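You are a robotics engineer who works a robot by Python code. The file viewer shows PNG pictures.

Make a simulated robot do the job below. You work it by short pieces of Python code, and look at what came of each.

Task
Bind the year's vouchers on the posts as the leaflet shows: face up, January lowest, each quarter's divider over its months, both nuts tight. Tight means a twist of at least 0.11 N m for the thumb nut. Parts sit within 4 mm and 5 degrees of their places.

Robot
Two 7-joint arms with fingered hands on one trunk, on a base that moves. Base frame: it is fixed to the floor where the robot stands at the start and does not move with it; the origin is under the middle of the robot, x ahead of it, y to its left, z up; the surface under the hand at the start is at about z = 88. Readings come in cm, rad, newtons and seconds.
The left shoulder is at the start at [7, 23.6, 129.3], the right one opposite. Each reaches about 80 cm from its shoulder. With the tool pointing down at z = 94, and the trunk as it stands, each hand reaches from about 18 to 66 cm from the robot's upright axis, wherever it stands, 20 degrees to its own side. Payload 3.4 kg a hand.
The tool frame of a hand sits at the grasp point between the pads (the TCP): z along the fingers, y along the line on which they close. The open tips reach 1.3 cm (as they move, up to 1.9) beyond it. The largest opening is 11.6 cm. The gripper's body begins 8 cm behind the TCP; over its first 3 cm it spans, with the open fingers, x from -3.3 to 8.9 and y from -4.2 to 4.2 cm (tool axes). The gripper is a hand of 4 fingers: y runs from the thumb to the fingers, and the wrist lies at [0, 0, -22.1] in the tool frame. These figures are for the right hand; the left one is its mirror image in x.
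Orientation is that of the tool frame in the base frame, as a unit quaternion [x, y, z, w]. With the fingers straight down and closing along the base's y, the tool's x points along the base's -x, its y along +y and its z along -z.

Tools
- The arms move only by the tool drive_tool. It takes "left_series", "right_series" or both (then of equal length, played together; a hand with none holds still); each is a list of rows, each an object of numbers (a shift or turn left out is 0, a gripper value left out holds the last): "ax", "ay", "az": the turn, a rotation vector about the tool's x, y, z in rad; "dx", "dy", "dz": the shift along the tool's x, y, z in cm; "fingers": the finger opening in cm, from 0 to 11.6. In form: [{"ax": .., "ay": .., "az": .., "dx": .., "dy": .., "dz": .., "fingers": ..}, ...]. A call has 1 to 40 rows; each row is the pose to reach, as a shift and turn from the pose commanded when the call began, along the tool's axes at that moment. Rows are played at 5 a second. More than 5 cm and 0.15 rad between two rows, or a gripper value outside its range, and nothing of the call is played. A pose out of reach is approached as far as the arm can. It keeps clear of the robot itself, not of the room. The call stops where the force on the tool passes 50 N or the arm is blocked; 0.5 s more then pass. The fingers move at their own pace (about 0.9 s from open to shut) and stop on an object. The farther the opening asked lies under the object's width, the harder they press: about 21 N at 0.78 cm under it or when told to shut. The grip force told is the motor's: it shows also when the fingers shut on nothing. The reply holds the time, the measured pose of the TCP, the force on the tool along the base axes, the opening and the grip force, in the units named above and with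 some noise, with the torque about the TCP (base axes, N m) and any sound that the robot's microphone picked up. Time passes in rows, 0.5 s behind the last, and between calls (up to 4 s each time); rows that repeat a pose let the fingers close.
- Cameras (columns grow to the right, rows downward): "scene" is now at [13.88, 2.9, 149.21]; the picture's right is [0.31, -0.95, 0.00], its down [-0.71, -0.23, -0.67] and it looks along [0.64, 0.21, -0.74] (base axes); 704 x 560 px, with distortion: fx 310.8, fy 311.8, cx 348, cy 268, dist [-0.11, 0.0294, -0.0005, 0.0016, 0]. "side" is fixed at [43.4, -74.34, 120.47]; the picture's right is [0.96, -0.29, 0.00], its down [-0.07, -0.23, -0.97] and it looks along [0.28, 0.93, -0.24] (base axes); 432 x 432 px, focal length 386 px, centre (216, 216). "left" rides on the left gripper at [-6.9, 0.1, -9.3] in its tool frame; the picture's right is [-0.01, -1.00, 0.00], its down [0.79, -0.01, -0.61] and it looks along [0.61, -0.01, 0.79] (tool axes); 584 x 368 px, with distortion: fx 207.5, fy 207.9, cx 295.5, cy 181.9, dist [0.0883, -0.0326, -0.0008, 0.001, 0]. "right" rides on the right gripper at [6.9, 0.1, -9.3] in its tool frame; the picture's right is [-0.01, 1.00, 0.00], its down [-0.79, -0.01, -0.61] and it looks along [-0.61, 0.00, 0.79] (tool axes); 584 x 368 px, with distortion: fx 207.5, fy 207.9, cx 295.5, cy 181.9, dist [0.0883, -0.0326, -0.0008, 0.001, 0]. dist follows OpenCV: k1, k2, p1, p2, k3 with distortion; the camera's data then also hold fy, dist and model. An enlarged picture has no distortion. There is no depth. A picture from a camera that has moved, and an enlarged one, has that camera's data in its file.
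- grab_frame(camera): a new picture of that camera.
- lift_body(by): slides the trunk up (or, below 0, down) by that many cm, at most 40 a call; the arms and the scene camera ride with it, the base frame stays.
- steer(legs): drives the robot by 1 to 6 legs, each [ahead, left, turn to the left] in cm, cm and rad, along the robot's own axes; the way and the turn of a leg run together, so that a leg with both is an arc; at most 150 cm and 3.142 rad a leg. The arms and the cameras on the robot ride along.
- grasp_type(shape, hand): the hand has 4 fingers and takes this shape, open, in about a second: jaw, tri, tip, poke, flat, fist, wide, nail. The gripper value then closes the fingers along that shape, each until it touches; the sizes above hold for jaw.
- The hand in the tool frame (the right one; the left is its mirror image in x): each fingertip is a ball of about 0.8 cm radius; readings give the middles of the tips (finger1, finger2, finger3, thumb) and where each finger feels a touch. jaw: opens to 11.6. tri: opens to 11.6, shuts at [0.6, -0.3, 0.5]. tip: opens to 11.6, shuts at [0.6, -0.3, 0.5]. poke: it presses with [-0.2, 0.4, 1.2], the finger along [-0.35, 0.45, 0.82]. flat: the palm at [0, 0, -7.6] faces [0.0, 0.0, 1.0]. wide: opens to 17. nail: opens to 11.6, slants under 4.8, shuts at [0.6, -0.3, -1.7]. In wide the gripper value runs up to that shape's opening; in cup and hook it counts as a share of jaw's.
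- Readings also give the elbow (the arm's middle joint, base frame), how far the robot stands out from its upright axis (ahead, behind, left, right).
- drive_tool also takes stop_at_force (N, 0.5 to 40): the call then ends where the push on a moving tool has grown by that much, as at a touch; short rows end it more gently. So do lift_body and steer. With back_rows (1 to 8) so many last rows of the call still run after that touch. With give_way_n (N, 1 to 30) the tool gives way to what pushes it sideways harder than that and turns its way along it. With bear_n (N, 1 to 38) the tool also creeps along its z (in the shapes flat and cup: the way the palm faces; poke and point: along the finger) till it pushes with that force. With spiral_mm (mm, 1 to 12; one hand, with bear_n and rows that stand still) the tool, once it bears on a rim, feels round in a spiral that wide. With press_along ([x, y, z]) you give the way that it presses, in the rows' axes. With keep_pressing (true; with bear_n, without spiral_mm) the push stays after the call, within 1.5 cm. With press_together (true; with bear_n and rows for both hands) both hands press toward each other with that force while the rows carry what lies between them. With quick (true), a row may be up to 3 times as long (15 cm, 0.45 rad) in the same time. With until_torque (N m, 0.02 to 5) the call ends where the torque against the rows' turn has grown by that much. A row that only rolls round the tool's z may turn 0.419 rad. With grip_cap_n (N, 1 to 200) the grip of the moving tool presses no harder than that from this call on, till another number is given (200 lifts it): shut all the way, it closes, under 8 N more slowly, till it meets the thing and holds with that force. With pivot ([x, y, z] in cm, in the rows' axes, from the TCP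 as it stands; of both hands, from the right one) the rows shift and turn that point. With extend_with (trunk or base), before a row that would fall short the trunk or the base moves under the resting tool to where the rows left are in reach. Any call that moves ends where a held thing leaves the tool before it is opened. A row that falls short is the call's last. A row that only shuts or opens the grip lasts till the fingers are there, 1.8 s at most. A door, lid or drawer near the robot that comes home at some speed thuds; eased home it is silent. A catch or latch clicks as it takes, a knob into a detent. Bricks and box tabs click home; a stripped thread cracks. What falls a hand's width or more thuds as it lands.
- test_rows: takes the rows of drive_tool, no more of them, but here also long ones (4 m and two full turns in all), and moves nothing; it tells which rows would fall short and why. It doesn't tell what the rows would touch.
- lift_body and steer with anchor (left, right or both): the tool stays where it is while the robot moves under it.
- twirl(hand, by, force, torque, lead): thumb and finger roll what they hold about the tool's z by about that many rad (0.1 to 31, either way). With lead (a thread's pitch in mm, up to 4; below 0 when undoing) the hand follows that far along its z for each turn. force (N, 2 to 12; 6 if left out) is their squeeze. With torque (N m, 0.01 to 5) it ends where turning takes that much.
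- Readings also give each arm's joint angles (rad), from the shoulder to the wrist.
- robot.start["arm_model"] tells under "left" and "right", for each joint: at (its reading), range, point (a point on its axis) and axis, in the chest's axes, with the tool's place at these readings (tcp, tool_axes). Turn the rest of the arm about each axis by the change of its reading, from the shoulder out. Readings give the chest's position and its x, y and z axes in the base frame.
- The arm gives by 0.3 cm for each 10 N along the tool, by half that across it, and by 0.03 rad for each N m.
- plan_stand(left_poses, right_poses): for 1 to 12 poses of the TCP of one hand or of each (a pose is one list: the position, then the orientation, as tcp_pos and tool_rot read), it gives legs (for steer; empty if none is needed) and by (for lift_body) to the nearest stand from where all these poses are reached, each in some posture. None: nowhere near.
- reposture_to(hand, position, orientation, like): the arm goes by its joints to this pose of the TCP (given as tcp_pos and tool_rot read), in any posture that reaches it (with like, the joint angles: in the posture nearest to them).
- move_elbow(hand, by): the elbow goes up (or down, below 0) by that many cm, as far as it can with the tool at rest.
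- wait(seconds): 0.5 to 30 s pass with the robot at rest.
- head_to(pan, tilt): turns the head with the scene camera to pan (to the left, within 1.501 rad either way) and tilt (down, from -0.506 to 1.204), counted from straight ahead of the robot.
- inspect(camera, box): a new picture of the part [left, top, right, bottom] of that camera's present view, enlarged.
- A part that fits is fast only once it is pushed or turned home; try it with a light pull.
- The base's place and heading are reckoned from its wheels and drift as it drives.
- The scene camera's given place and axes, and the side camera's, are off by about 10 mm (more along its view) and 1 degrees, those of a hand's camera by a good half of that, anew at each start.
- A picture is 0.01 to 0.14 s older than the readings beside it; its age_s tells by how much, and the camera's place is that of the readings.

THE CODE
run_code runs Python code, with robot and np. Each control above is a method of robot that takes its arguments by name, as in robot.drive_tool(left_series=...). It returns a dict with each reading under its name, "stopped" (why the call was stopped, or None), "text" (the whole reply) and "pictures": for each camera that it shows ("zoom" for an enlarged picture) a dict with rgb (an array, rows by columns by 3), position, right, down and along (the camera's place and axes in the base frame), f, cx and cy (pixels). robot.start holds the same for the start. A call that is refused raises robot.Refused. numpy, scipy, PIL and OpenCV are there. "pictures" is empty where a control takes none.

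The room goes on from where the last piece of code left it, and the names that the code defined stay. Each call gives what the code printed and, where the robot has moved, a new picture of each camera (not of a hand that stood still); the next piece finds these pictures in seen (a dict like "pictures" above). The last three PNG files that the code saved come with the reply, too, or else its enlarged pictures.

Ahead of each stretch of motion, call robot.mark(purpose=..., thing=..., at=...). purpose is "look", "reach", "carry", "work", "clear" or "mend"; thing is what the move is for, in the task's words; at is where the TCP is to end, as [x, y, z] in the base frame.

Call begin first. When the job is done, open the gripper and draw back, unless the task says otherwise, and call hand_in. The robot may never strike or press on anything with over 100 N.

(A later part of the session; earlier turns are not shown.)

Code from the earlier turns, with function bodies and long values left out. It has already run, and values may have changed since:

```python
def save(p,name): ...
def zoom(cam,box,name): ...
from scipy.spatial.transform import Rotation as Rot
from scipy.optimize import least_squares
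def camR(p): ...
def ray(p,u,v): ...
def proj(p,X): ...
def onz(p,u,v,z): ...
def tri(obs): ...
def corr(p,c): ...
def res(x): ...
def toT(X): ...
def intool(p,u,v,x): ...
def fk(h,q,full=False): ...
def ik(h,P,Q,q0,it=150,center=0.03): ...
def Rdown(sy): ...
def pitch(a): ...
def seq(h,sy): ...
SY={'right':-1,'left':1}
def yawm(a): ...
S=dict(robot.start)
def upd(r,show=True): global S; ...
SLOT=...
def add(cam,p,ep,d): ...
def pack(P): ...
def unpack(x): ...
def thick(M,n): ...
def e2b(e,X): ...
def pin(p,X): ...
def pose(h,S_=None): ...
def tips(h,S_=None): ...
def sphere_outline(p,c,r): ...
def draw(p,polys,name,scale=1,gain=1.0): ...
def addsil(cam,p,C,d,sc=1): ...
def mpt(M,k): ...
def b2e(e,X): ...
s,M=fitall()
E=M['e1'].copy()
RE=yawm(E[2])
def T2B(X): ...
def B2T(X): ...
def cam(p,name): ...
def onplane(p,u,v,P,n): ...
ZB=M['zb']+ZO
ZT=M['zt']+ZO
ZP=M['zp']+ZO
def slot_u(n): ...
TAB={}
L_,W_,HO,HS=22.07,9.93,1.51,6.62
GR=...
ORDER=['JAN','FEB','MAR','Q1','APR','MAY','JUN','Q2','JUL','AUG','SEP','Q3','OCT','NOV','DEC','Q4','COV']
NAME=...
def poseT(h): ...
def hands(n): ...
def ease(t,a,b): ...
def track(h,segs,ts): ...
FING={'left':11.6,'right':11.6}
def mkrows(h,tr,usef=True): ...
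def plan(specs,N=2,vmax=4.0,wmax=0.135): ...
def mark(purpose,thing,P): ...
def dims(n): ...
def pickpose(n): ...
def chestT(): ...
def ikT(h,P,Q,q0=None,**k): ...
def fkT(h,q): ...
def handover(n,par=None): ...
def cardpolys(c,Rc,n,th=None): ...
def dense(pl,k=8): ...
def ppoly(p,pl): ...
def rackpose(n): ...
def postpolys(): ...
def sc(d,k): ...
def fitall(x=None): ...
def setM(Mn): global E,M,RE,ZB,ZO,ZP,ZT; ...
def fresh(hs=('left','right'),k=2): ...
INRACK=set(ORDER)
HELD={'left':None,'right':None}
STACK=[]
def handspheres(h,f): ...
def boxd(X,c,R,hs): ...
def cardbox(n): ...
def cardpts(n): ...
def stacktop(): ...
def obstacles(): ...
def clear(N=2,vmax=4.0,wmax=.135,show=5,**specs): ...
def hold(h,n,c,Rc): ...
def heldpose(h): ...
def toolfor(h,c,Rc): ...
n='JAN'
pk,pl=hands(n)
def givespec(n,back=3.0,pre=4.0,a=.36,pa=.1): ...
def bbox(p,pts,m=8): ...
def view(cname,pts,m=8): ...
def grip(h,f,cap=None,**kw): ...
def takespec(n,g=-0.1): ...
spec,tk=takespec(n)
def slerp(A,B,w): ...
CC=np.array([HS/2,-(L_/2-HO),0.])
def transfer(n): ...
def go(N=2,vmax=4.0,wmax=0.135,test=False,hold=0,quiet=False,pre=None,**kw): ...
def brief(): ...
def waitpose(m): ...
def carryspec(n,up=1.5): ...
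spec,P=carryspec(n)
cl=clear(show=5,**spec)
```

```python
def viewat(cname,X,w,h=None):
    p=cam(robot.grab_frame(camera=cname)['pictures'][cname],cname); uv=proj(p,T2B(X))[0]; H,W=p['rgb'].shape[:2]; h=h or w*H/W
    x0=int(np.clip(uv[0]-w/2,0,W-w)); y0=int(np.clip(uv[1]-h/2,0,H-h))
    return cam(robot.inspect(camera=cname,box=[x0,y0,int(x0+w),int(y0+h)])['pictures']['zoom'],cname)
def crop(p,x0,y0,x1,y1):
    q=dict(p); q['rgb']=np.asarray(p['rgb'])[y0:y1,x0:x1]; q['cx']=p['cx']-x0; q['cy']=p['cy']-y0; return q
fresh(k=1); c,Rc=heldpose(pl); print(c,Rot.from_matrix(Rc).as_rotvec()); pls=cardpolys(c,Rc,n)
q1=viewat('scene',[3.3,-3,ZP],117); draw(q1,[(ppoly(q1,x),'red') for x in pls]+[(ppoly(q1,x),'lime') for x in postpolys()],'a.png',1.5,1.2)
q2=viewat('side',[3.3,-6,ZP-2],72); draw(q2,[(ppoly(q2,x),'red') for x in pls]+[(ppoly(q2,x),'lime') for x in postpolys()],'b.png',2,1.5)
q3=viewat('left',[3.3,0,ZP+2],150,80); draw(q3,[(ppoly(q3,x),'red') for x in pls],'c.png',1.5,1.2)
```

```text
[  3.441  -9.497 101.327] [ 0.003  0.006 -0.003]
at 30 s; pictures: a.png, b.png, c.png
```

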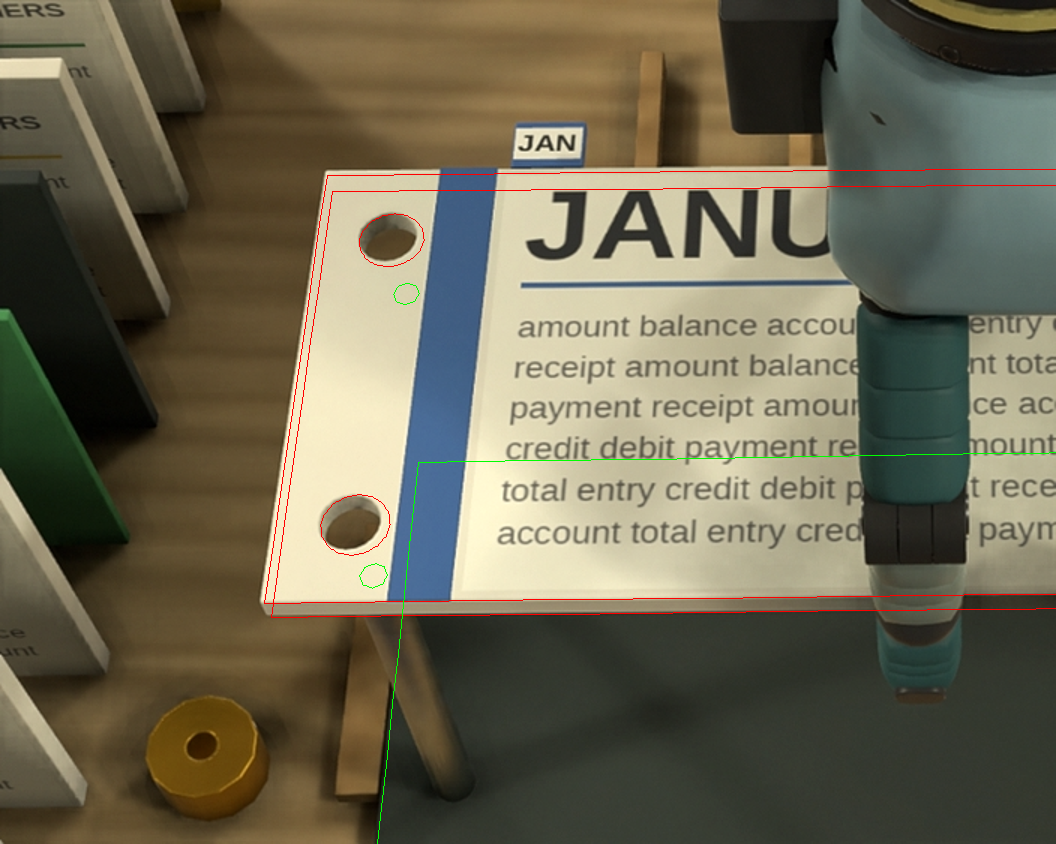

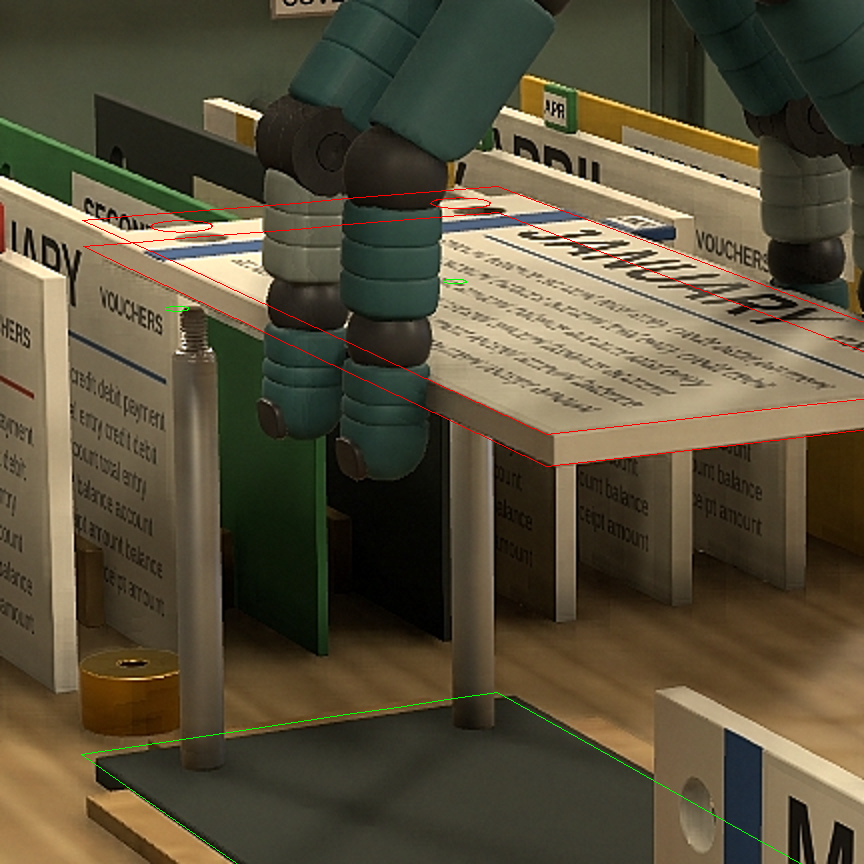

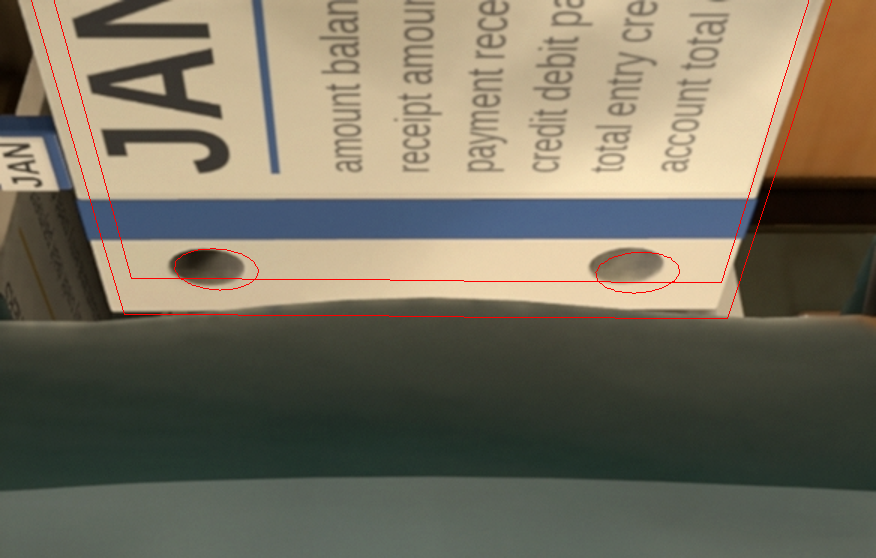

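```python
from scipy.ndimage import map_coordinates, gaussian_filter
HR=0.6
def cam(p,name):
    q=corr(p,M[name])
    if name=='side':
        Rr=yawm(M['e1'][2]-M['e0'][2]); q['position']=e2b(M['e1'],b2e(M['e0'],q['position']))
        for k in ('right','down','along'): q[k]=Rr@q[k]
    return q
def projT(p,X): return proj(p,np.atleast_2d(X)@RE.T+np.array([E[0],E[1],0]))
def occluded(p,X,infl=.25):
    o=B2T(p['position']); occ=np.zeros(len(X),bool); D=X-o; l=np.linalg.norm(D,axis=1); D=D/l[:,None]
    for h in ('left','right'):
        t,R=poseT(h); s_=handspheres(h,max(S[h+'_finger_gap'],0)); C=s_[:,:3]@R.T+t-o
        for c,r in zip(C,s_[:,3]):
            if np.linalg.norm(c)<r+1.5: continue
            a=D@c; occ|=(a>0)&(a<l+r)&(np.linalg.norm(c[None]-a[:,None]*D,axis=1)<r+infl)
    return occ
def contour(n,outline=True,holes=True):
    L,W=dims(n); z=thick(M,n)/2; P=[];Nn=[];K=[]
    if outline:
        for b in (1,-1):
            for a in np.linspace(-L/2+.6,L/2-.6,36): P.append((b*W/2,a,z)); Nn.append((b,0,0)); K.append(0)
        for a in (1,-1):
            for b in np.linspace(-W/2+.6,W/2-.6,14): P.append((b,a*L/2,z)); Nn.append((0,a,0)); K.append(0)
    if holes:
        for b in (1,-1):
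            for t in np.linspace(0,2*np.pi,20,endpoint=False): P.append((b*HS/2+HR*np.cos(t),L_/2-HO+HR*np.sin(t),z)); Nn.append((-np.cos(t),-np.sin(t),0)); K.append(1)
    return np.array(P,float),np.array(Nn,float),np.array(K)
def findedges(p,X,Nw,win,thr=0.06):
    im=p.setdefault('_g',np.log(gaussian_filter(np.asarray(p['rgb']).astype(float),(1,1,0))+12)); H,W=im.shape[:2]
    cz=((X@RE.T+np.array([E[0],E[1],0]))-p['position'])@camR(p); ok=(cz[:,2]>1)&(np.hypot(cz[:,0],cz[:,1])<1.6*cz[:,2])&~occluded(p,X)
    Tn=np.cross(Nw,[0,0,1.]) if FACEN is None else np.cross(Nw,FACEN)
    uv=projT(p,X); tt=projT(p,X+.05*Tn)-uv; tt/=np.linalg.norm(tt,axis=1)[:,None]+1e-9; nn=np.stack([tt[:,1],-tt[:,0]],1)
    dn=(projT(p,X+.05*Nw)-uv)/.05; sgn=np.sign((dn*nn).sum(1)); nn*=sgn[:,None]; k=np.abs((dn*nn).sum(1)); ppc=p['f']/np.maximum(cz[:,2],1); out=[]
    for i in np.where(ok)[0]:
        if k[i]<.3*ppc[i]: continue
        w=max(win*k[i],3); ss=np.arange(-w-1,w+1.01,.5); pts=uv[i]+ss[:,None]*nn[i]
        if pts.min()<1 or pts[:,0].max()>W-2 or pts[:,1].max()>H-2: continue
        v=np.stack([map_coordinates(im[...,c],[pts[:,1],pts[:,0]],order=1) for c in range(3)],1)
        g=np.linalg.norm(v[2:]-v[:-2],axis=1)/np.sqrt(3); pk_=[j for j in range(1,len(g)-1) if g[j]>=g[j-1] and g[j]>g[j+1] and g[j]>max(thr/3,.22*g.max())]
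        if not pk_: continue
        j=pk_[0]; d=(g[j-1]-g[j+1])/(2*(g[j-1]-2*g[j]+g[j+1])); out.append((i,uv[i]+(ss[j+1]+.5*d)*nn[i],nn[i],ppc[i]))
    return out
FACEN=None
def fitcard(n,c,Rc,views,sp=(.25,.25,.25,.02,.02,.02),wins=(.42,.25,.15),cont=None):
    global FACEN
    P,Nn,K=cont or contour(n); x=np.zeros(6); sp=np.array(sp)
    def ps(x): return c+x[:3],Rot.from_rotvec(x[3:]).as_matrix()@Rc
    for win in wins:
        cc,RR=ps(x); FACEN=RR[:,2]; ed=[findedges(p,P@RR.T+cc,Nn@RR.T,win) for p in views]
        def rs(x):
            cc,RR=ps(x); r=[]
            for p,e in zip(views,ed):
                if e: i=[a[0] for a in e]; r.append(((projT(p,P[i]@RR.T+cc)-np.array([a[1] for a in e]))*np.array([a[2] for a in e])).sum(1)/np.array([a[3] for a in e])/.05)
            return np.r_[np.concatenate(r) if r else [],x/sp]
        s_=least_squares(rs,x,loss='cauchy',f_scale=1.0); x=s_.x
    return (*ps(x),x,[len(e) for e in ed],np.median(np.abs(s_.fun[:-6]))*.05,ed)
def holesT(c,Rc): return np.array([c+Rc@np.array([b*HS/2,L_/2-HO,0]) for b in (-1,1)])
def cardpolys(c,Rc,n,th=None):
    L,W=dims(n); th=th if th is not None else thick(M,n); out=[]
    for z in (th/2,-th/2): out.append([c+Rc@np.array([b*W/2,a*L/2,z]) for a,b in ((1,1),(1,-1),(-1,-1),(-1,1),(1,1))])
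    for b in (1,-1): out.append([c+Rc@np.array([b*HS/2+HR*np.cos(t),L_/2-HO+HR*np.sin(t),th/2]) for t in np.linspace(0,2*np.pi,17)])
    return out
def full(cname): return cam(robot.inspect(camera=cname,box=[120,0,470,330])['pictures']['zoom'],cname)
q4=viewat('scene',[3.3,-9.5,ZP+1],165); q2=viewat('side',[3.3,-9,ZP],72); q3=full('left')
for nm,vs in (('scene',[q4]),('scene+side',[q4,q2]),('hand',[q3]),('all',[q1,q4,q2,q3])):
    o=fitcard(n,c,Rc,vs); print(nm,o[2],o[3],round(o[4],3),holesT(o[0],o[1]).ravel())
pls=cardpolys(o[0],o[1],n)
def dots(e): return [([a[1]-[.6,0],a[1]+[.6,0]],'cyan') for a in e]
draw(q4,[(ppoly(q4,x),'red') for x in pls]+dots(o[5][1]),'a.png',1.5,1.2); draw(q2,[(ppoly(q2,x),'red') for x in pls]+[(ppoly(q2,x),'lime') for x in postpolys()]+dots(o[5][2]),'b.png',2,1.5); draw(q3,[(ppoly(q3,x),'red') for x in pls]+dots(o[5][3]),'c.png',2,1.2)
```

```text
scene [ 0.072  0.147 -0.001 -0.014 -0.026 -0.01 ] [115] 0.012 [  0.33    0.216 101.159   6.948   0.13  101.293]
scene+side [ 0.115  0.159 -0.088 -0.015 -0.021 -0.011] [115, 57] 0.02 [  0.385   0.233 101.076   7.004   0.137 101.181]
hand [ 0.139 -0.001  0.136 -0.012 -0.002 -0.012] [33] 0.007 [  0.42    0.077 101.39    7.039  -0.027 101.364]
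all [ 0.071  0.163 -0.031 -0.019 -0.022 -0.014] [92, 115, 58, 37] 0.024 [  0.366   0.243 101.087   6.984   0.132 101.195]
at 30 s; pictures: a.png, b.png, c.png
```

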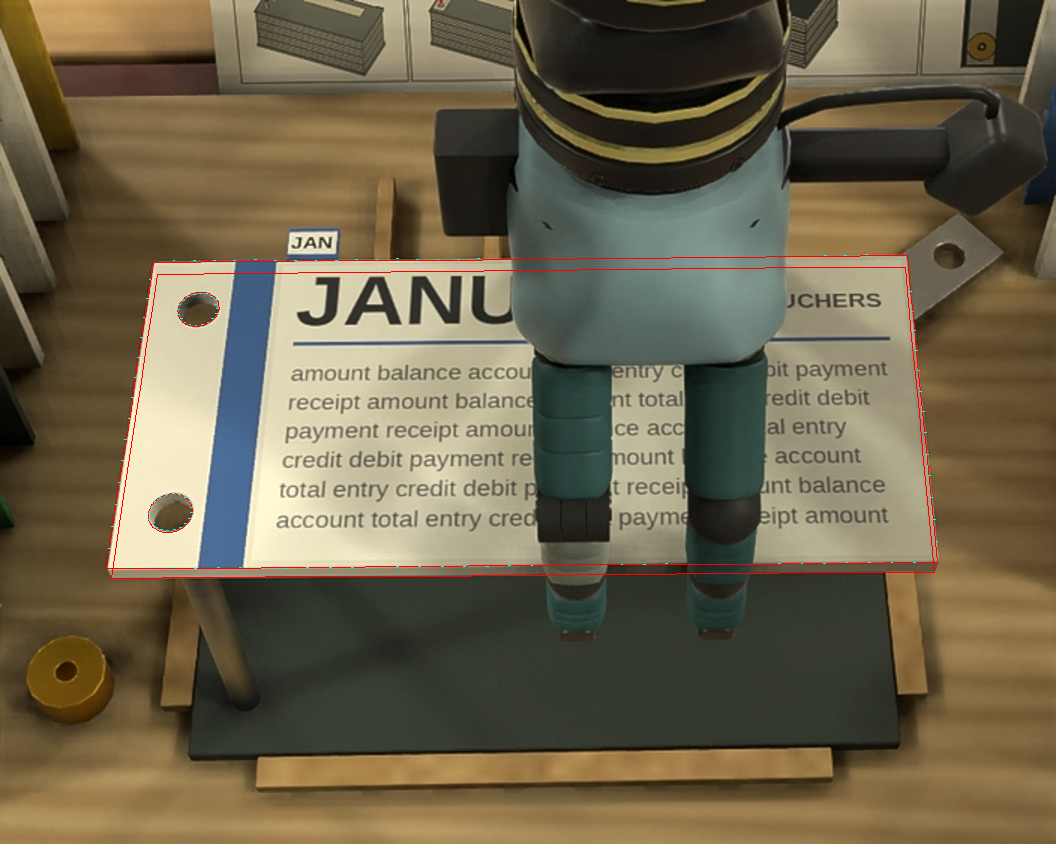

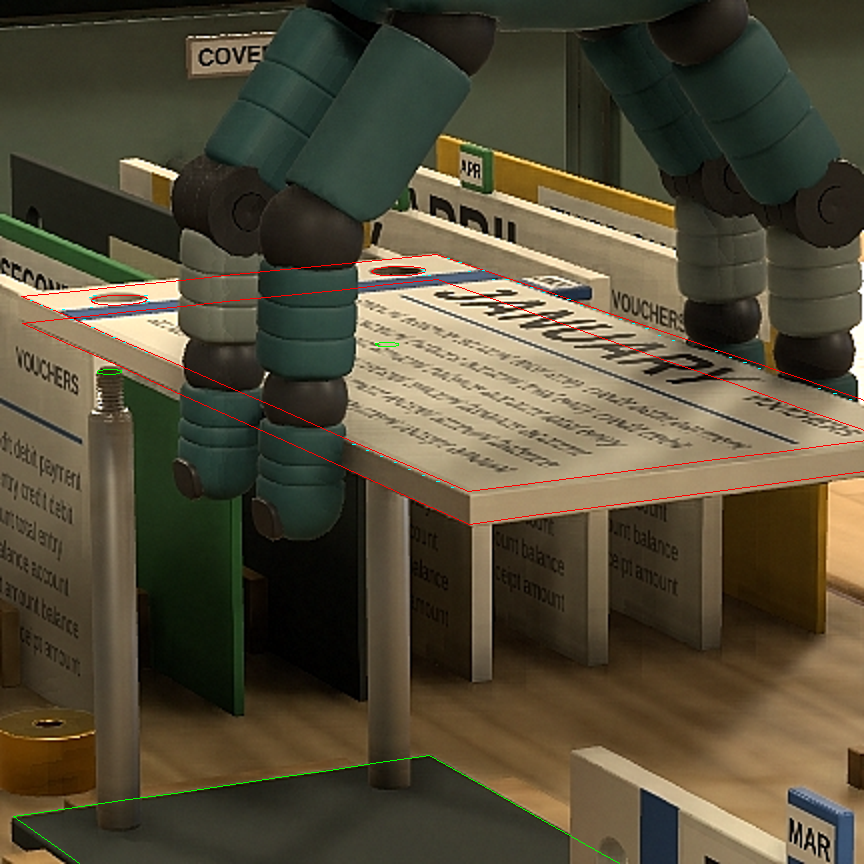

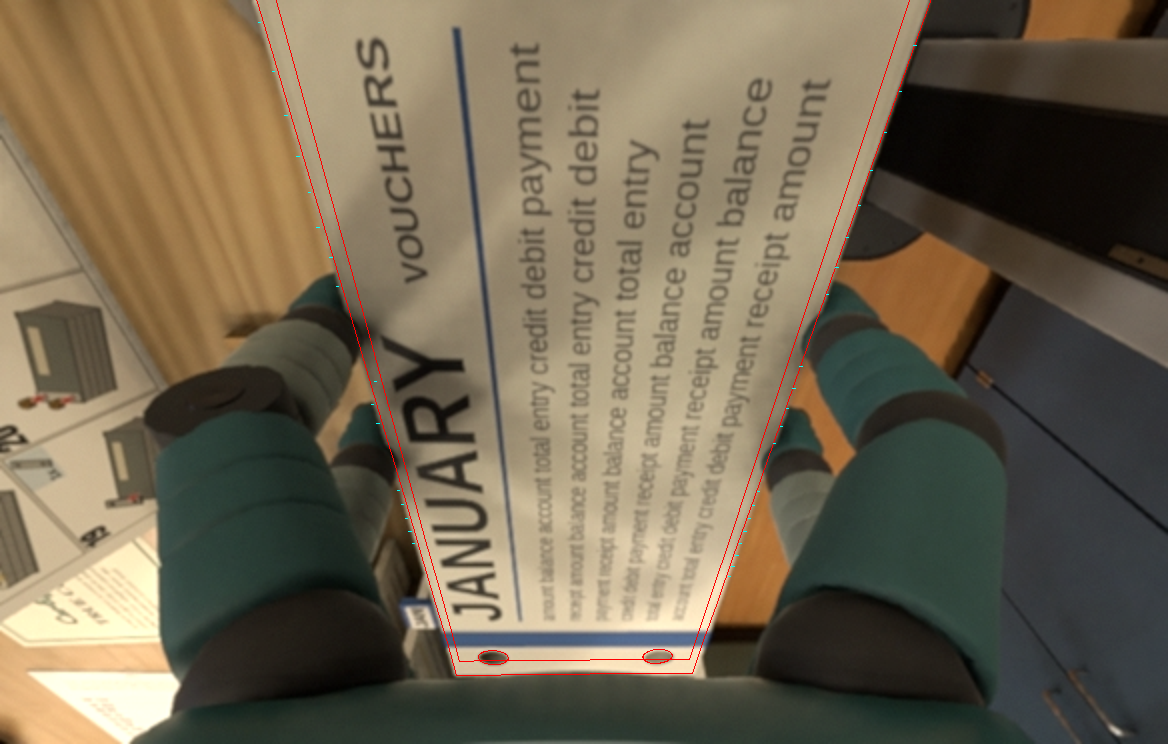

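```python
hold(pl,n,o[0],o[1])
P1_,Q=toolfor(pl,CC+[0,0,ZP+.9],np.eye(3)); P2_,Q=toolfor(pl,CC+[0,0,ZP-.45],np.eye(3))
mark('carry',NAME[n],P2_)
go(N=5,stop_at_force=3,**{pl:[(P1_,Q,None,0,.5),(P2_,None,None,.45,1)]})
```

```text
t 31.8 stopped None
 l T[  3.24 -12.88  99.18] F[-0.1  0.2 -0.1] gap 10.52 grip 12.1 q[ 1.51  0.2  -1.75  1.62  1.51 -1.4   1.46]
 r T[  6.15 -35.28 112.8 ] F[-0.1 -0.4 -0.4] gap 11.61 grip 0.1 q[ 1.67  1.33 -1.53  2.31 -1.77  1.4   0.94]
 left_touch: [[-1.95, 5.02, -0.45], [1.95, 5.05, -0.46], [1.89, -5.08, -0.39], [-1.85, -5.01, -0.36]]
 rows 5 err {'left': (array([-0.04, -0.04,  0.09]), 0.004)}
at 32 s; pictures: scene, left, side
```

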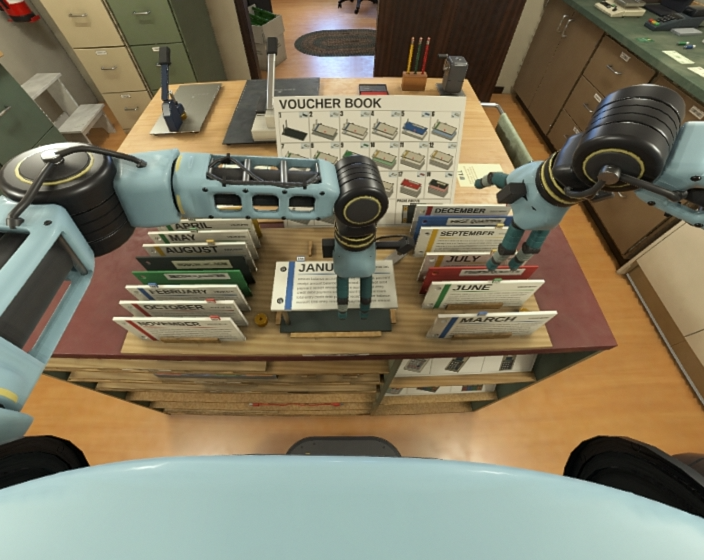

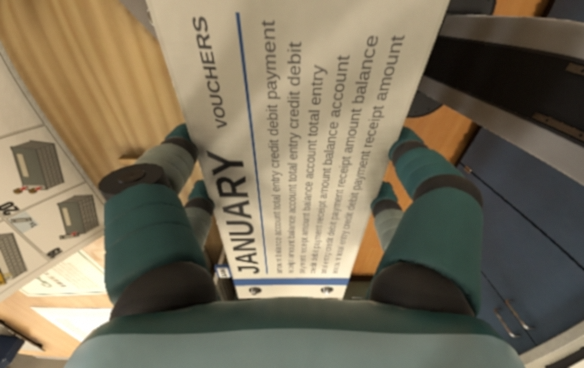

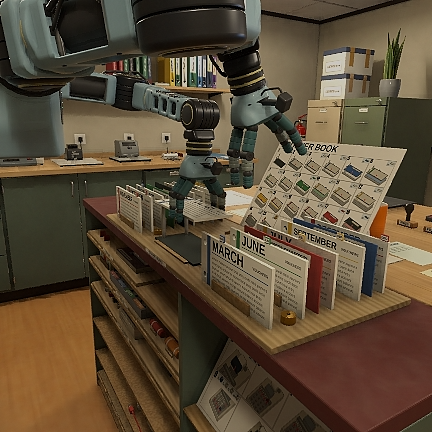

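```python
def measure(h,pics=True):
    fresh(k=1); n=HELD[h][0]; c,Rc=heldpose(h)
    qa=viewat('scene',c+[0,6.5,0],117); qb=viewat('scene',c,165); qs=viewat('side',c,72); qh=full(h)
    o=fitcard(n,c,Rc,[qa,qb,qs,qh]); print(n,'fit',o[2],o[3],round(o[4],3),'\n holes',holesT(o[0],o[1]).ravel(),'rot',Rot.from_matrix(o[1]).as_rotvec())
    if pics:
        pls=cardpolys(o[0],o[1],n); pls=[pls[0]]+pls[2:]
        draw(qa,[(ppoly(qa,x),'red') for x in pls]+[(ppoly(qa,x),'lime') for x in postpolys()[:2]],'a.png',1.3 if pics==2 else 1,1.2)
        if pics==2: draw(qs,[(ppoly(qs,x),'red') for x in pls]+[(ppoly(qs,x),'lime') for x in postpolys()[:2]],'b.png',1.7,1.5)
    return o
o=measure(pl,2)
```

```text
JAN fit [ 0.059 -0.1   -0.108 -0.001 -0.001  0.002] [90, 114, 61, 41] 0.024 
 holes [-0.027 -0.037 99.336  6.593 -0.027 99.374] rot [-0.002 -0.006  0.002]
at 32 s; pictures: a.png, b.png
```

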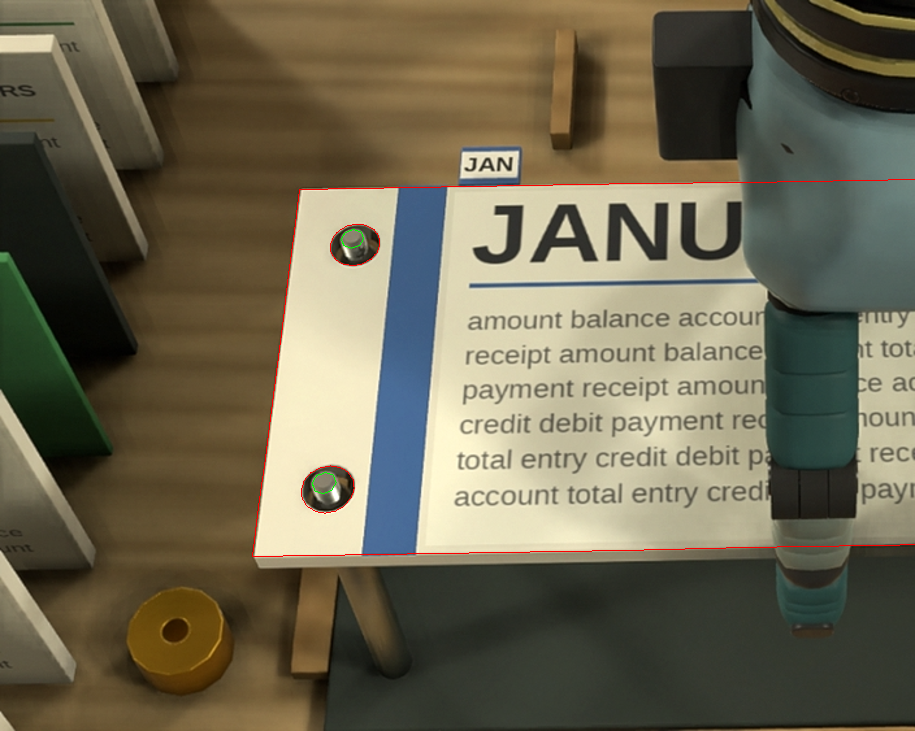

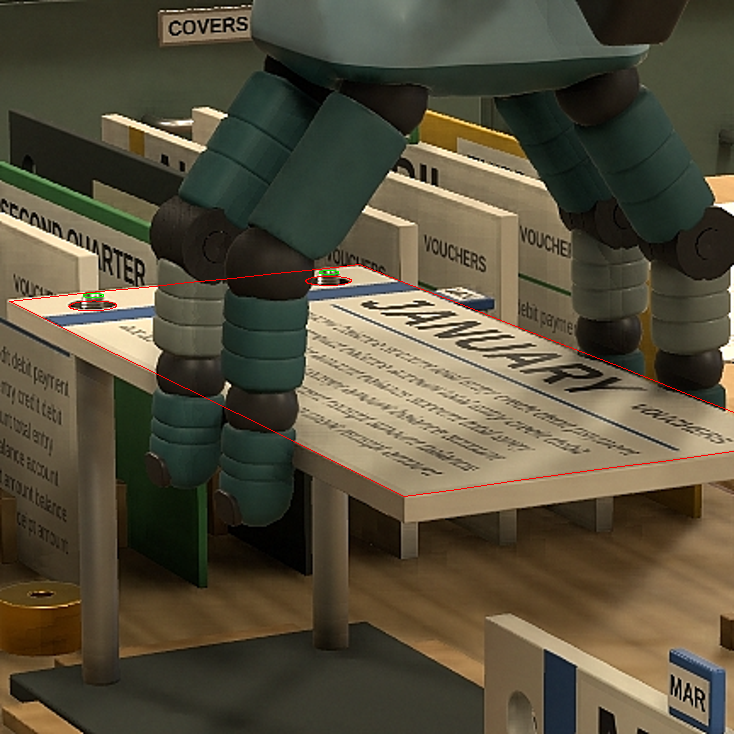

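```python
hold(pl,n,o[0],o[1]); P,Q=toolfor(pl,CC+[0,0,ZP],np.eye(3)); P[2]=ZT+1.6
mark('carry',NAME[n],P)
go(N=8,stop_at_force=4,**{pl:[(np.r_[P[:2],poseT(pl)[0][2]],Q,None,0,.25),(P,None,None,0,1)]})
def nextspec(n):
    pk,pl=hands(n); i=ORDER.index(n); m=ORDER[i+1]; p,R=poseT(pl); zc=104.5
    if hands(m)[0]==pl:
        Pn,Qn_=pickpose(m); zc=105.5
        return {pl:[(np.r_[p[:2],zc],None,None,0,.45),(np.r_[Pn[:2],zc],Qn_,None,.33,.92),(None,None,1.2,.2,.8),(Pn+[0,0,3],None,None,.72,1)]},Pn+[0,0,3],m
if S['stopped'] is None:
    mark('clear',NAME[n],P); grip(pl,11.6); HELD[pl]=None; STACK.append(n); brief()
    spec,Pn,m=nextspec(n); cl=clear(**spec)
    if go(test=True,**spec): mark('reach',NAME[m],Pn); go(**spec)
```

```text
t 35.5 stopped None
 l T[  3.25 -12.75  91.26] F[-0.6 -0.2 -0.2] gap 10.52 grip 11.9 q[ 1.37  0.15 -1.84  1.49  1.41 -1.28  1.42]
 r T[  6.14 -35.27 112.8 ] F[ 0.  -0.8  0.2] gap 11.61 grip 0.1 q[ 1.67  1.33 -1.53  2.31 -1.78  1.39  0.94]
 left_touch: [[-1.91, 4.93, -0.3], [1.87, 5.06, -0.47], [1.94, -5.01, -0.39], [-1.81, -5.03, -0.43]]
 rows 8 err {'left': (array([ 0.04, -0.01, -0.03]), 0.006)}
t 36.5 stopped None
 l T[  3.25 -12.72  91.28] F[-1.2  0.3  1.2] gap 11.38 grip 0.1 q[ 1.37  0.15 -1.84  1.49  1.41 -1.28  1.42]
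 r T[  6.13 -35.28 112.8 ] F[ 0.9 -0.8 -0.3] gap 11.61 grip 0.0 q[ 1.67  1.33 -1.54  2.31 -1.78  1.39  0.94]
 left_mean force: [-0.02, -0.07, 0.23] | left_touch: [[-1.9, 6.19, 1.42], -, -, -] | right_mean force: [-0.05, 0.19, 0.24]
24 rows; clearances [('l-board', (0.8, 1)), ('l-FEBtab', (0.9, 24)), ('l-stack', (0.9, 1)), ('l-FEB', (1.7, 24)), ('l-OCT', (1.9, 24))]
t 42.5 stopped None
 l T[  3.46  23.58 101.91] F[-0.6  0.1 -0.8] gap 1.12 grip 0.1 q[ 1.57  1.37 -1.74  2.03  1.49 -1.42  0.68]
 r T[  6.08 -35.08 112.82] F[ 0.1  0.3 -0.3] gap 11.61 grip 0.0 q[ 1.67  1.33 -1.53  2.31 -1.77  1.4   0.94]
 rows 24 err {'left': (array([0.01, 0.07, 0.08]), 0.003)}
at 42 s; pictures: scene, left, side
```

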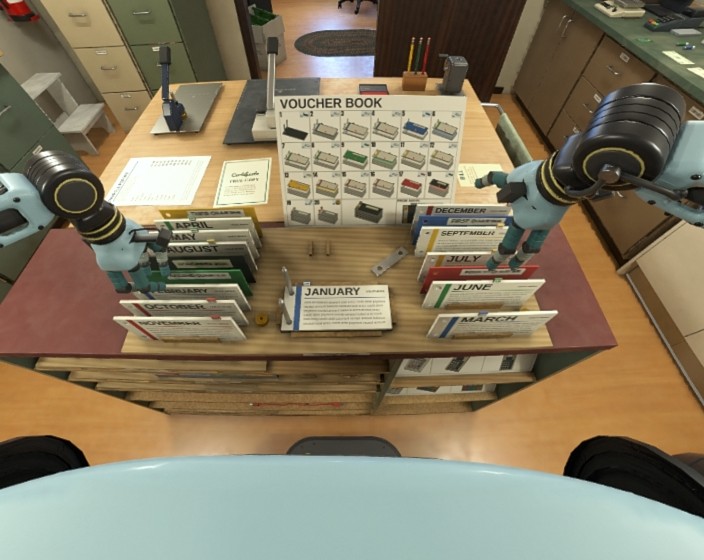

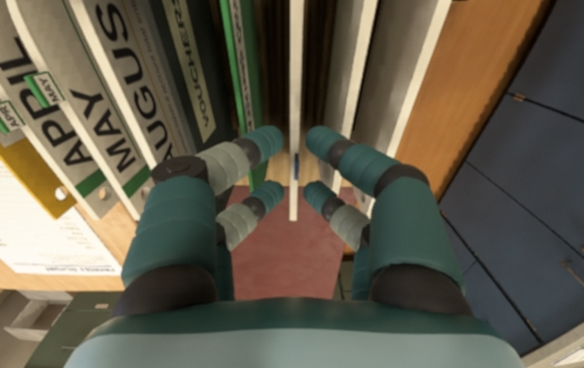

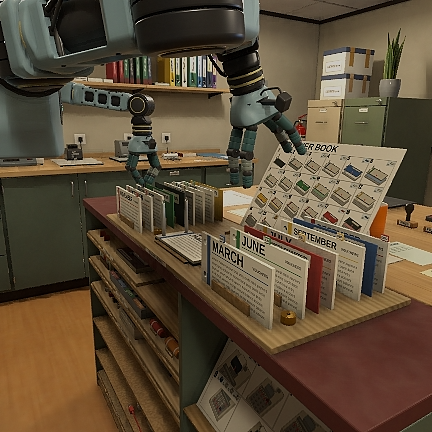

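```python
POSE={}
def checktop(name='a.png'):
    n=STACK[-1]; c=CC+[0,0,stacktop()-thick(M,n)/2]
    qb=viewat('scene',c,135); qs=viewat('side',c+[0,2,0],72)
    o=fitcard(n,c,np.eye(3),[qb,qs],sp=(.25,.25,.15,.01,.01,.03)); POSE[n]=o[:2]
    print(n,'on stack: off',o[2],o[3],round(o[4],3),'holes',holesT(o[0],o[1])[:,:2].ravel())
    if name: draw(qb,[(ppoly(qb,cardpolys(o[0],o[1],n)[0]),'red')],name,1,1.15)
    return o
def checkpick(n,name='b.png'):
    h=hands(n)[0]; fresh(k=1); q=cam(robot.inspect(camera=h,box=[215,20,375,240])['pictures']['zoom'],h)
    c,Rc=rackpose(n); top=ZB+dims(n)[1]; th=thick(M,n); p=poseT(h)[0]; im=gaussian_filter(np.asarray(q['rgb']).astype(float),(1,.7,0))
    vs=np.linspace(max(p[1]-8,c[1]-L_/2+.5),p[1]+1.0,25); us=np.arange(-.9,.9,.02); sc_=0
    for v in vs:
        if n in TAB and abs(v-(M['v'+SLOT[n][0]]-TAB[n])-.4)<1.6: continue
        uv=projT(q,np.array([[c[0]+u,v,top] for u in us]))
        if uv[:,1].min()<1: continue
        sc_=sc_+np.stack([map_coordinates(im[...,k],[uv[:,1],uv[:,0]],order=1,mode='nearest') for k in range(3)],1)
    g=np.gradient(sc_.sum(1)); k=int(round(th/.02)); sco=g[:-k]-g[k:]; j=np.argmax(sco); du=us[j]+th/2
    print(n,'top edge off model by %.2f; TCP off card by %.2f'%(du,p[0]-c[0]-du)); c=c+[du,0,0]
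    if name: draw(q,[(ppoly(q,x),'red') for x in cardpolys(c,Rc,n)[:2]]+[(sphere_outline(q,x,.78),'yellow') for x in tips(h)],name,1.3,1.3)
    return du
checktop(); n='FEB'; pk,pl=hands(n); du=checkpick(n)
```

```text
JAN on stack: off [-0.063 -0.018  0.028 -0.003 -0.014 -0.001] [129, 104] 0.019 holes [-0.054 -0.015  6.566 -0.021]
FEB top edge off model by -0.07; TCP off card by -0.07
at 42 s; pictures: a.png, b.png
```

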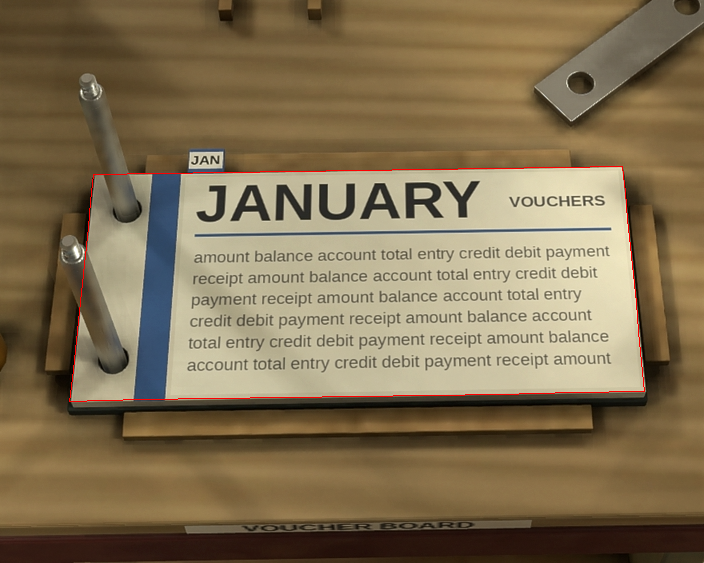

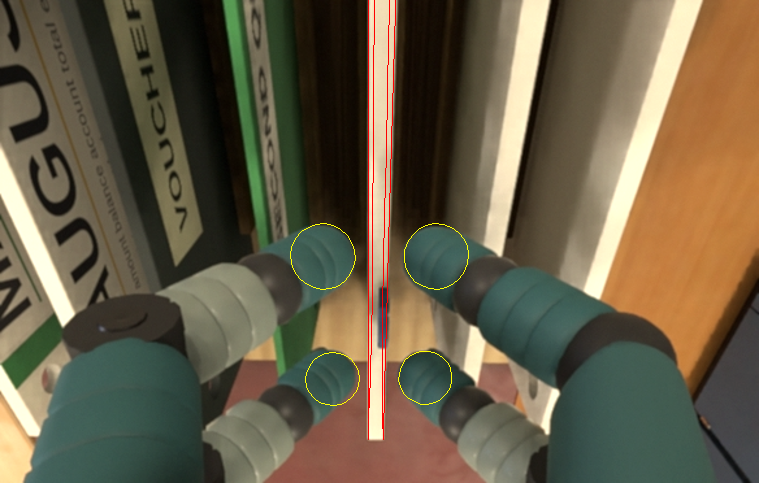

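```python
def touches(h):
    t=S.get(h+'_touch'); 
    return 0 if t is None else sum(1 for x in t if x is not None and not isinstance(x,str) and len(x)==3)
def upd(r,show=True):
    for h in ('left','right'): S.pop(h+'_touch',None)
    S.update({k:v for k,v in r.items() if k!='pictures'})
    if show: print(r['text'])
    return r
def pick(n,du):
    pk,pl=hands(n); P,Q=pickpose(n); P[0]+=du; mark('reach',NAME[n],P); p=poseT(pk)[0]
    go(N=4,stop_at_force=8,quiet=True,**{pk:[(np.r_[P[:2],p[2]],Q,None,0,.55),(P,None,None,0,1)]})
    if S['stopped']: brief(); raise Exception('stopped on the way down')
    grip(pk,0,15); print('pinch: gap',S[pk+'_finger_gap'],'touch',S.get(pk+'_touch'),'mean F',S.get(pk+'_mean force'))
    fresh([pk],1); c0,R0=rackpose(n); c0[0]=poseT(pk)[0][0]; hold(pk,n,c0,R0); INRACK.discard(n)
    if touches(pk)<4: raise Exception('not all fingers touch')
def givespec(n,back=3.0,pre=4.0,a=.36,pa=.1,pb=.95):
    pk,pl=hands(n); c,Rc,gv,tk=handover(n); gv=toolfor(pk,c-back*Rc[:,2],Rc); p0=poseT(pk)[0]
    A=[(np.r_[p0[:2],p0[2]+13],None,None,0,.45)]
    if p0[0]<gv[0][0]-4: A+=[(np.r_[gv[0][0],p0[1],p0[2]+13],None,None,a,.8)]
    A+=[(gv[0],gv[1],None,a,1)]
    return {pk:A,pl:[(tk[0]-pre*tk[1][:,2],tk[1],11.6,pa,pb)]},gv
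def okclear(cl,lim=0.7,skip=()):
    bad={k:v for k,v in cl.items() if v[0]<lim and v[1]>1 and not any(s_ in k for s_ in skip)}
    if bad: print('TIGHT',bad)
    return not bad
def give(n):
    pk,pl=hands(n); cross=(pk=='right')==(GR[n][0]<GR[n][1]); fresh(k=1)
    for back,pre,pa,pb in ([(3,4,.1,.95),(3,4,.3,1),(3,5,.4,1)] if cross else [(0,4,.1,.95),(0,4,.3,1),(1.5,4,.3,1),(3,4,.3,1)]):
        spec,gv=givespec(n,back,pre,pa=pa,pb=pb); cl=clear(N=18,show=3,**spec)
        if okclear(cl,1.0,skip=(pk[0]+'-',)) and go(N=18,test=True,**spec):
            mark('carry',NAME[n],gv[0]); go(N=18,**spec); return
    raise Exception('no clear way')
pick(n,du); give(n)
```

```text
pinch: gap 0.29 touch [[-1.98, 0.36, 0.43], [1.94, 0.24, 0.37], [1.88, -0.26, 0.37], [-1.94, -0.29, 0.38]] mean F [-0.14, 0.27, 0.12]
18 rows; clearances [('l-OCT', (0.6, 1)), ('l-Q2', (1.0, 1)), ('hands', (1.4, 18))]
right hand would fall short: row 9, 10, 11 (row 9: joint 4 at its end (1 is at the shoulder); short by 2.6 cm and 0.07 rad; another posture of the arm reaches the last pose; with extend_with the robot looks for a place from which the rows are in reach)
left fingertips at the last pose, as now bent (base frame): [[66.8, 24.0, 111.9], [65.3, 27.5, 111.9], [63.9, 26.9, 112.6], [65.3, 23.4, 112.6]]
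right fingertips at the last pose, as now bent (base frame): [[61.3, 14.0, 103.8], [59.8, 17.5, 103.8], [65.0, 19.6, 115.8], [66.4, 16.1, 115.8]]
18 rows; clearances [('l-OCT', (0.6, 1)), ('l-Q2', (1.0, 1)), ('hands', (1.4, 18))]
right hand would fall short: row 11, 12, 13 (row 11: joint 4 at its end (1 is at the shoulder); short by 1.1 cm and 0.035 rad; another posture of the arm reaches the last pose; with extend_with the robot looks for a place from which the rows are in reach)
left fingertips at the last pose, as now bent (base frame): [[66.8, 24.0, 111.9], [65.3, 27.5, 111.9], [63.9, 26.9, 112.6], [65.3, 23.4, 112.6]]
right fingertips at the last pose, as now bent (base frame): [[61.3, 14.0, 103.8], [59.8, 17.5, 103.8], [65.0, 19.6, 115.8], [66.4, 16.1, 115.8]]
18 rows; clearances [('l-OCT', (0.6, 1)), ('l-Q2', (1.0, 1)), ('hands', (1.7, 18))]
right hand would fall short: row 11, 12, 13 (row 11: joint 4 at its end (1 is at the shoulder); short by 1.1 cm and 0.035 rad; another posture of the arm reaches the last pose; with extend_with the robot looks for a place from which the rows are in reach)
left fingertips at the last pose, as now bent (base frame): [[68.0, 24.5, 111.3], [66.5, 28.0, 111.3], [65.2, 27.4, 112.0], [66.6, 23.9, 112.0]]
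right fingertips at the last pose, as now bent (base frame): [[61.3, 14.0, 103.8], [59.8, 17.5, 103.8], [65.0, 19.6, 115.8], [66.4, 16.1, 115.8]]
18 rows; clearances [('l-OCT', (0.6, 1)), ('l-Q2', (1.0, 1)), ('FEB-post6', (2.1, 11))]
right hand would fall short: row 11, 12, 13 (row 11: joint 4 at its end (1 is at the shoulder); short by 1.1 cm and 0.035 rad; another posture of the arm reaches the last pose; with extend_with the robot looks for a place from which the rows are in reach)
left fingertips at the last pose, as now bent (base frame): [[69.3, 25.0, 110.7], [67.8, 28.5, 110.7], [66.4, 27.9, 111.4], [67.9, 24.4, 111.4]]
right fingertips at the last pose, as now bent (base frame): [[61.3, 14.0, 103.8], [59.8, 17.5, 103.8], [65.0, 19.6, 115.8], [66.4, 16.1, 115.8]]
Traceback (most recent call last):
  File "code38", line 34, in <module>
    pick(n,du); give(n)
                ~~~~^^^
  File "code38", line 33, in give
    raise Exception('no clear way')
Exception: no clear way
at 45 s; pictures: scene, left, side
```

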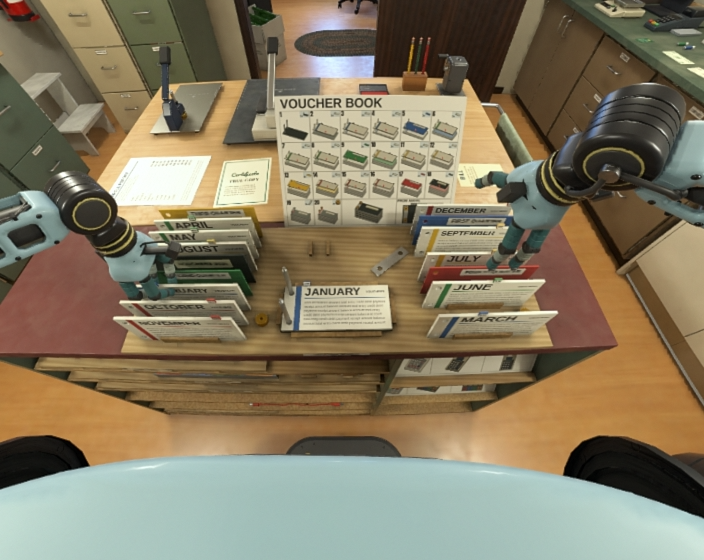

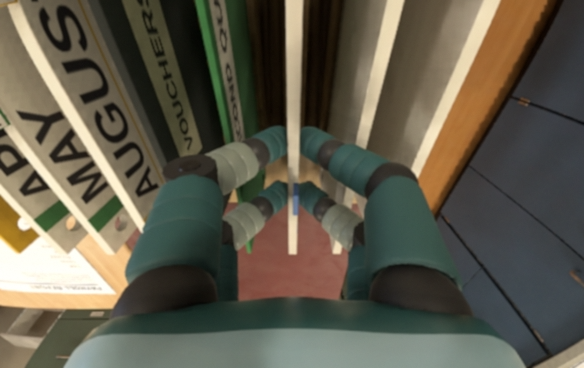

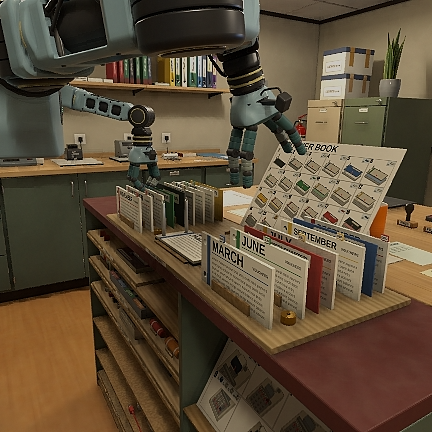

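```python
def givespec(n,back=3.0,pre=4.0,a=.36,pa=.05,pb=.8):
    pk,pl=hands(n); c,Rc,gv,tk=handover(n); gv=toolfor(pk,c-back*Rc[:,2],Rc); p0=poseT(pk)[0]; p1=poseT(pl)[0]
    A=[(np.r_[p0[:2],p0[2]+13],None,None,0,.45)]
    if p0[0]<gv[0][0]-4: A+=[(np.r_[gv[0][0],p0[1],p0[2]+13],None,None,a,.8)]
    A+=[(gv[0],gv[1],None,a,1)]; P=tk[0]-pre*tk[1][:,2]
    return {pk:A,pl:[(np.array([p1[0],P[1],p1[2]]),None,11.6,pa,pb),(P,tk[1],None,.35,.95)]},gv
def give(n):
    pk,pl=hands(n); cross=(pk=='right')==(GR[n][0]<GR[n][1]); fresh(k=1)
    for back,pre,pa,pb in ([(3,4,.05,.8),(3,4,.0,.65),(3,5,.0,.65),(4,5,.0,.65)] if cross else [(0,4,.05,.8),(0,4,0,.65),(1.5,4,0,.65),(3,4,0,.65)]):
        spec,gv=givespec(n,back,pre,pa=pa,pb=pb); cl=clear(N=18,show=3,**spec)
        if okclear(cl,1.0,skip=[pk[0]+'-'+m for m in ORDER]) and go(N=18,test=True,**spec):
            mark('carry',NAME[n],gv[0]); go(N=18,**spec); return
    raise Exception('no clear way')
give(n)
```

```text
18 rows; clearances [('l-OCT', (0.6, 1)), ('l-Q2', (1.0, 1)), ('hands', (1.4, 18))]
t 49.9 stopped None
 l T[  7.98   0.81 112.83] F[-0.   0.3 -0.6] gap 0.29 grip 14.9 q[ 1.68  0.48 -1.63  1.35  2.04 -1.8   1.07]
 r T[  3.1   -7.27 110.04] F[-0.3  0.2 -0.2] gap 11.61 grip 0.0 q[ 1.79  0.09 -2.05  2.31 -2.68  1.74  2.22]
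 left_touch: [[-1.86, 0.32, 0.36], [1.96, 0.28, 0.37], [1.88, -0.36, 0.42], [-1.86, -0.24, 0.37]]
 rows 18 err {'left': (array([0.13, 0.03, 0.19]), 0.008), 'right': (array([-0.22, -0.33, -0.15]), 0.005)}
at 50 s; pictures: scene, right, left, side
```

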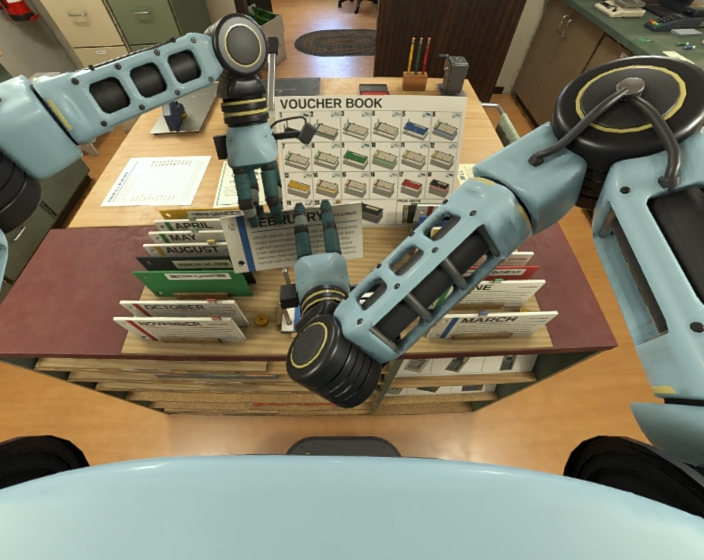

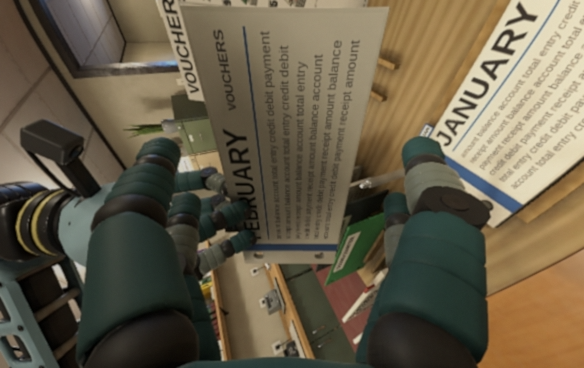

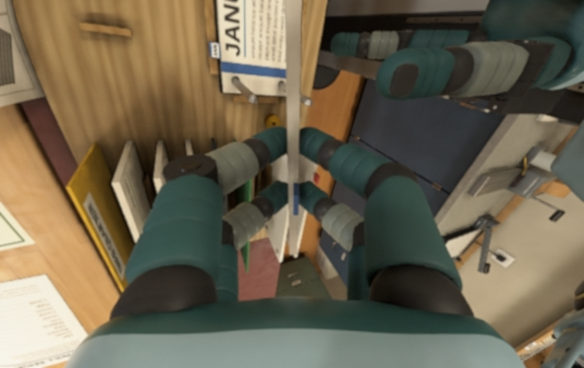

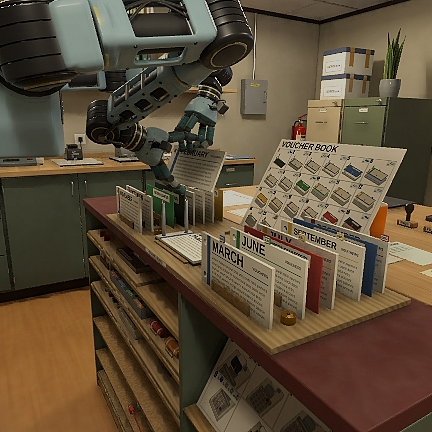

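```python
def take(n):
    pk,pl=hands(n); fresh(k=1); c,Rc=heldpose(pk)
    o=fitcard(n,c,Rc,[viewat('scene',c,175),full(pl)],sp=(.15,.15,.15,.02,.02,.02)); print(n,'in giver',o[2],o[3],round(o[4],3))
    if np.abs(o[2][:3]).max()>.5 or np.abs(o[2][3:]).max()>.06 or sum(o[3])<50: raise Exception('card not where expected')
    hold(pk,n,o[0],o[1]); c,Rc,gv,tk=handover(n); g=0.15 if n in TAB else 0.05; spec={}
    if np.linalg.norm(o[0]-c)>1.0:
        R=poseT(pk)[1]; spec[pk]=[(c-R@HELD[pk][1],None,None,0,.8)]
    else: c=o[0]
    Rc=o[1]; P=c+Rc@np.array([0,L_/2-GR[n][1],g]); spec[pl]=[(np.array(P)-Rc[:,2]*((P-poseT(pl)[0])@Rc[:,2]),Rc@Rdown(SY[pl]),None,0,.6),(P,None,None,0,1)]
    cl=clear(N=5,show=2,**spec)
    if not okclear(cl,.3) or not go(N=5,test=True,**spec): raise Exception('take not clear')
    mark('reach',NAME[n],P); go(N=5,quiet=True,**spec)
    if S['stopped']: brief(); raise Exception('stopped')
    grip(pl,8.8,12); print('take: gap',S[pl+'_finger_gap'],'touch',S.get(pl+'_touch'),'F',S.get(pl+'_mean force'))
    if touches(pl)<4 or max(t[2] for t in S[pl+'_touch'])>.55: raise Exception('poor take')
    transfer(n)
def carry(n):
    pk,pl=hands(n); FING[pk]=2.2; spec,P=carryspec(n); cl=clear(show=3,**spec)
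    if okclear(cl,.6) and go(test=True,pre={pk:2.2},**spec):
        mark('carry',NAME[n],P); go(pre={pk:2.2},**spec)
    else: raise Exception('carry not clear')
take(n); carry(n)
```

```text
FEB in giver [ 0.282  0.197  0.094  0.004  0.003 -0.008] [106, 109] 0.038
5 rows; clearances [('r-heldFEB', (0.7, 5)), ('hands', (1.3, 5))]
take: gap 10.35 touch [[1.92, 5.06, 0.06], [-1.93, 5.01, 0.04], [-1.89, -5.02, 0.1], [1.83, -5.0, 0.2]] F [-0.11, -0.08, 0.18]
card in taker [-2.966  0.113  0.133] tilt [-0.003  0.006  0.001]
22 rows; clearances [('l-heldFEB', (0.6, 2)), ('hands', (1.3, 1)), ('FEB-post0', (1.5, 22))]
t 58.5 stopped None
 l T[  6.19  16.42 112.94] F[-0.5  0.  -0.7] gap 11.60 grip 0.0 q[ 1.75  1.4  -1.6   2.31  1.42 -1.39  0.88]
 r T[  3.17 -12.67 101.38] F[ 0.3  0.4 -0.2] gap 10.34 grip 11.8 q[ 1.68  0.37 -1.85  1.81 -1.54  1.31  1.41]
 right_touch: [[1.87, 5.06, 0.09], [-1.82, 4.93, 0.1], [-1.89, -5.02, 0.22], [1.91, -5.0, 0.25]]
 rows 23 err {'left': (array([ 0.19, -0.08, -0.06]), 0.005), 'right': (array([-0.14, -0.18, -0.14]), 0.005)}
at 59 s; pictures: scene, right, left, side, 137_zoom.png, 138_zoom.png
```

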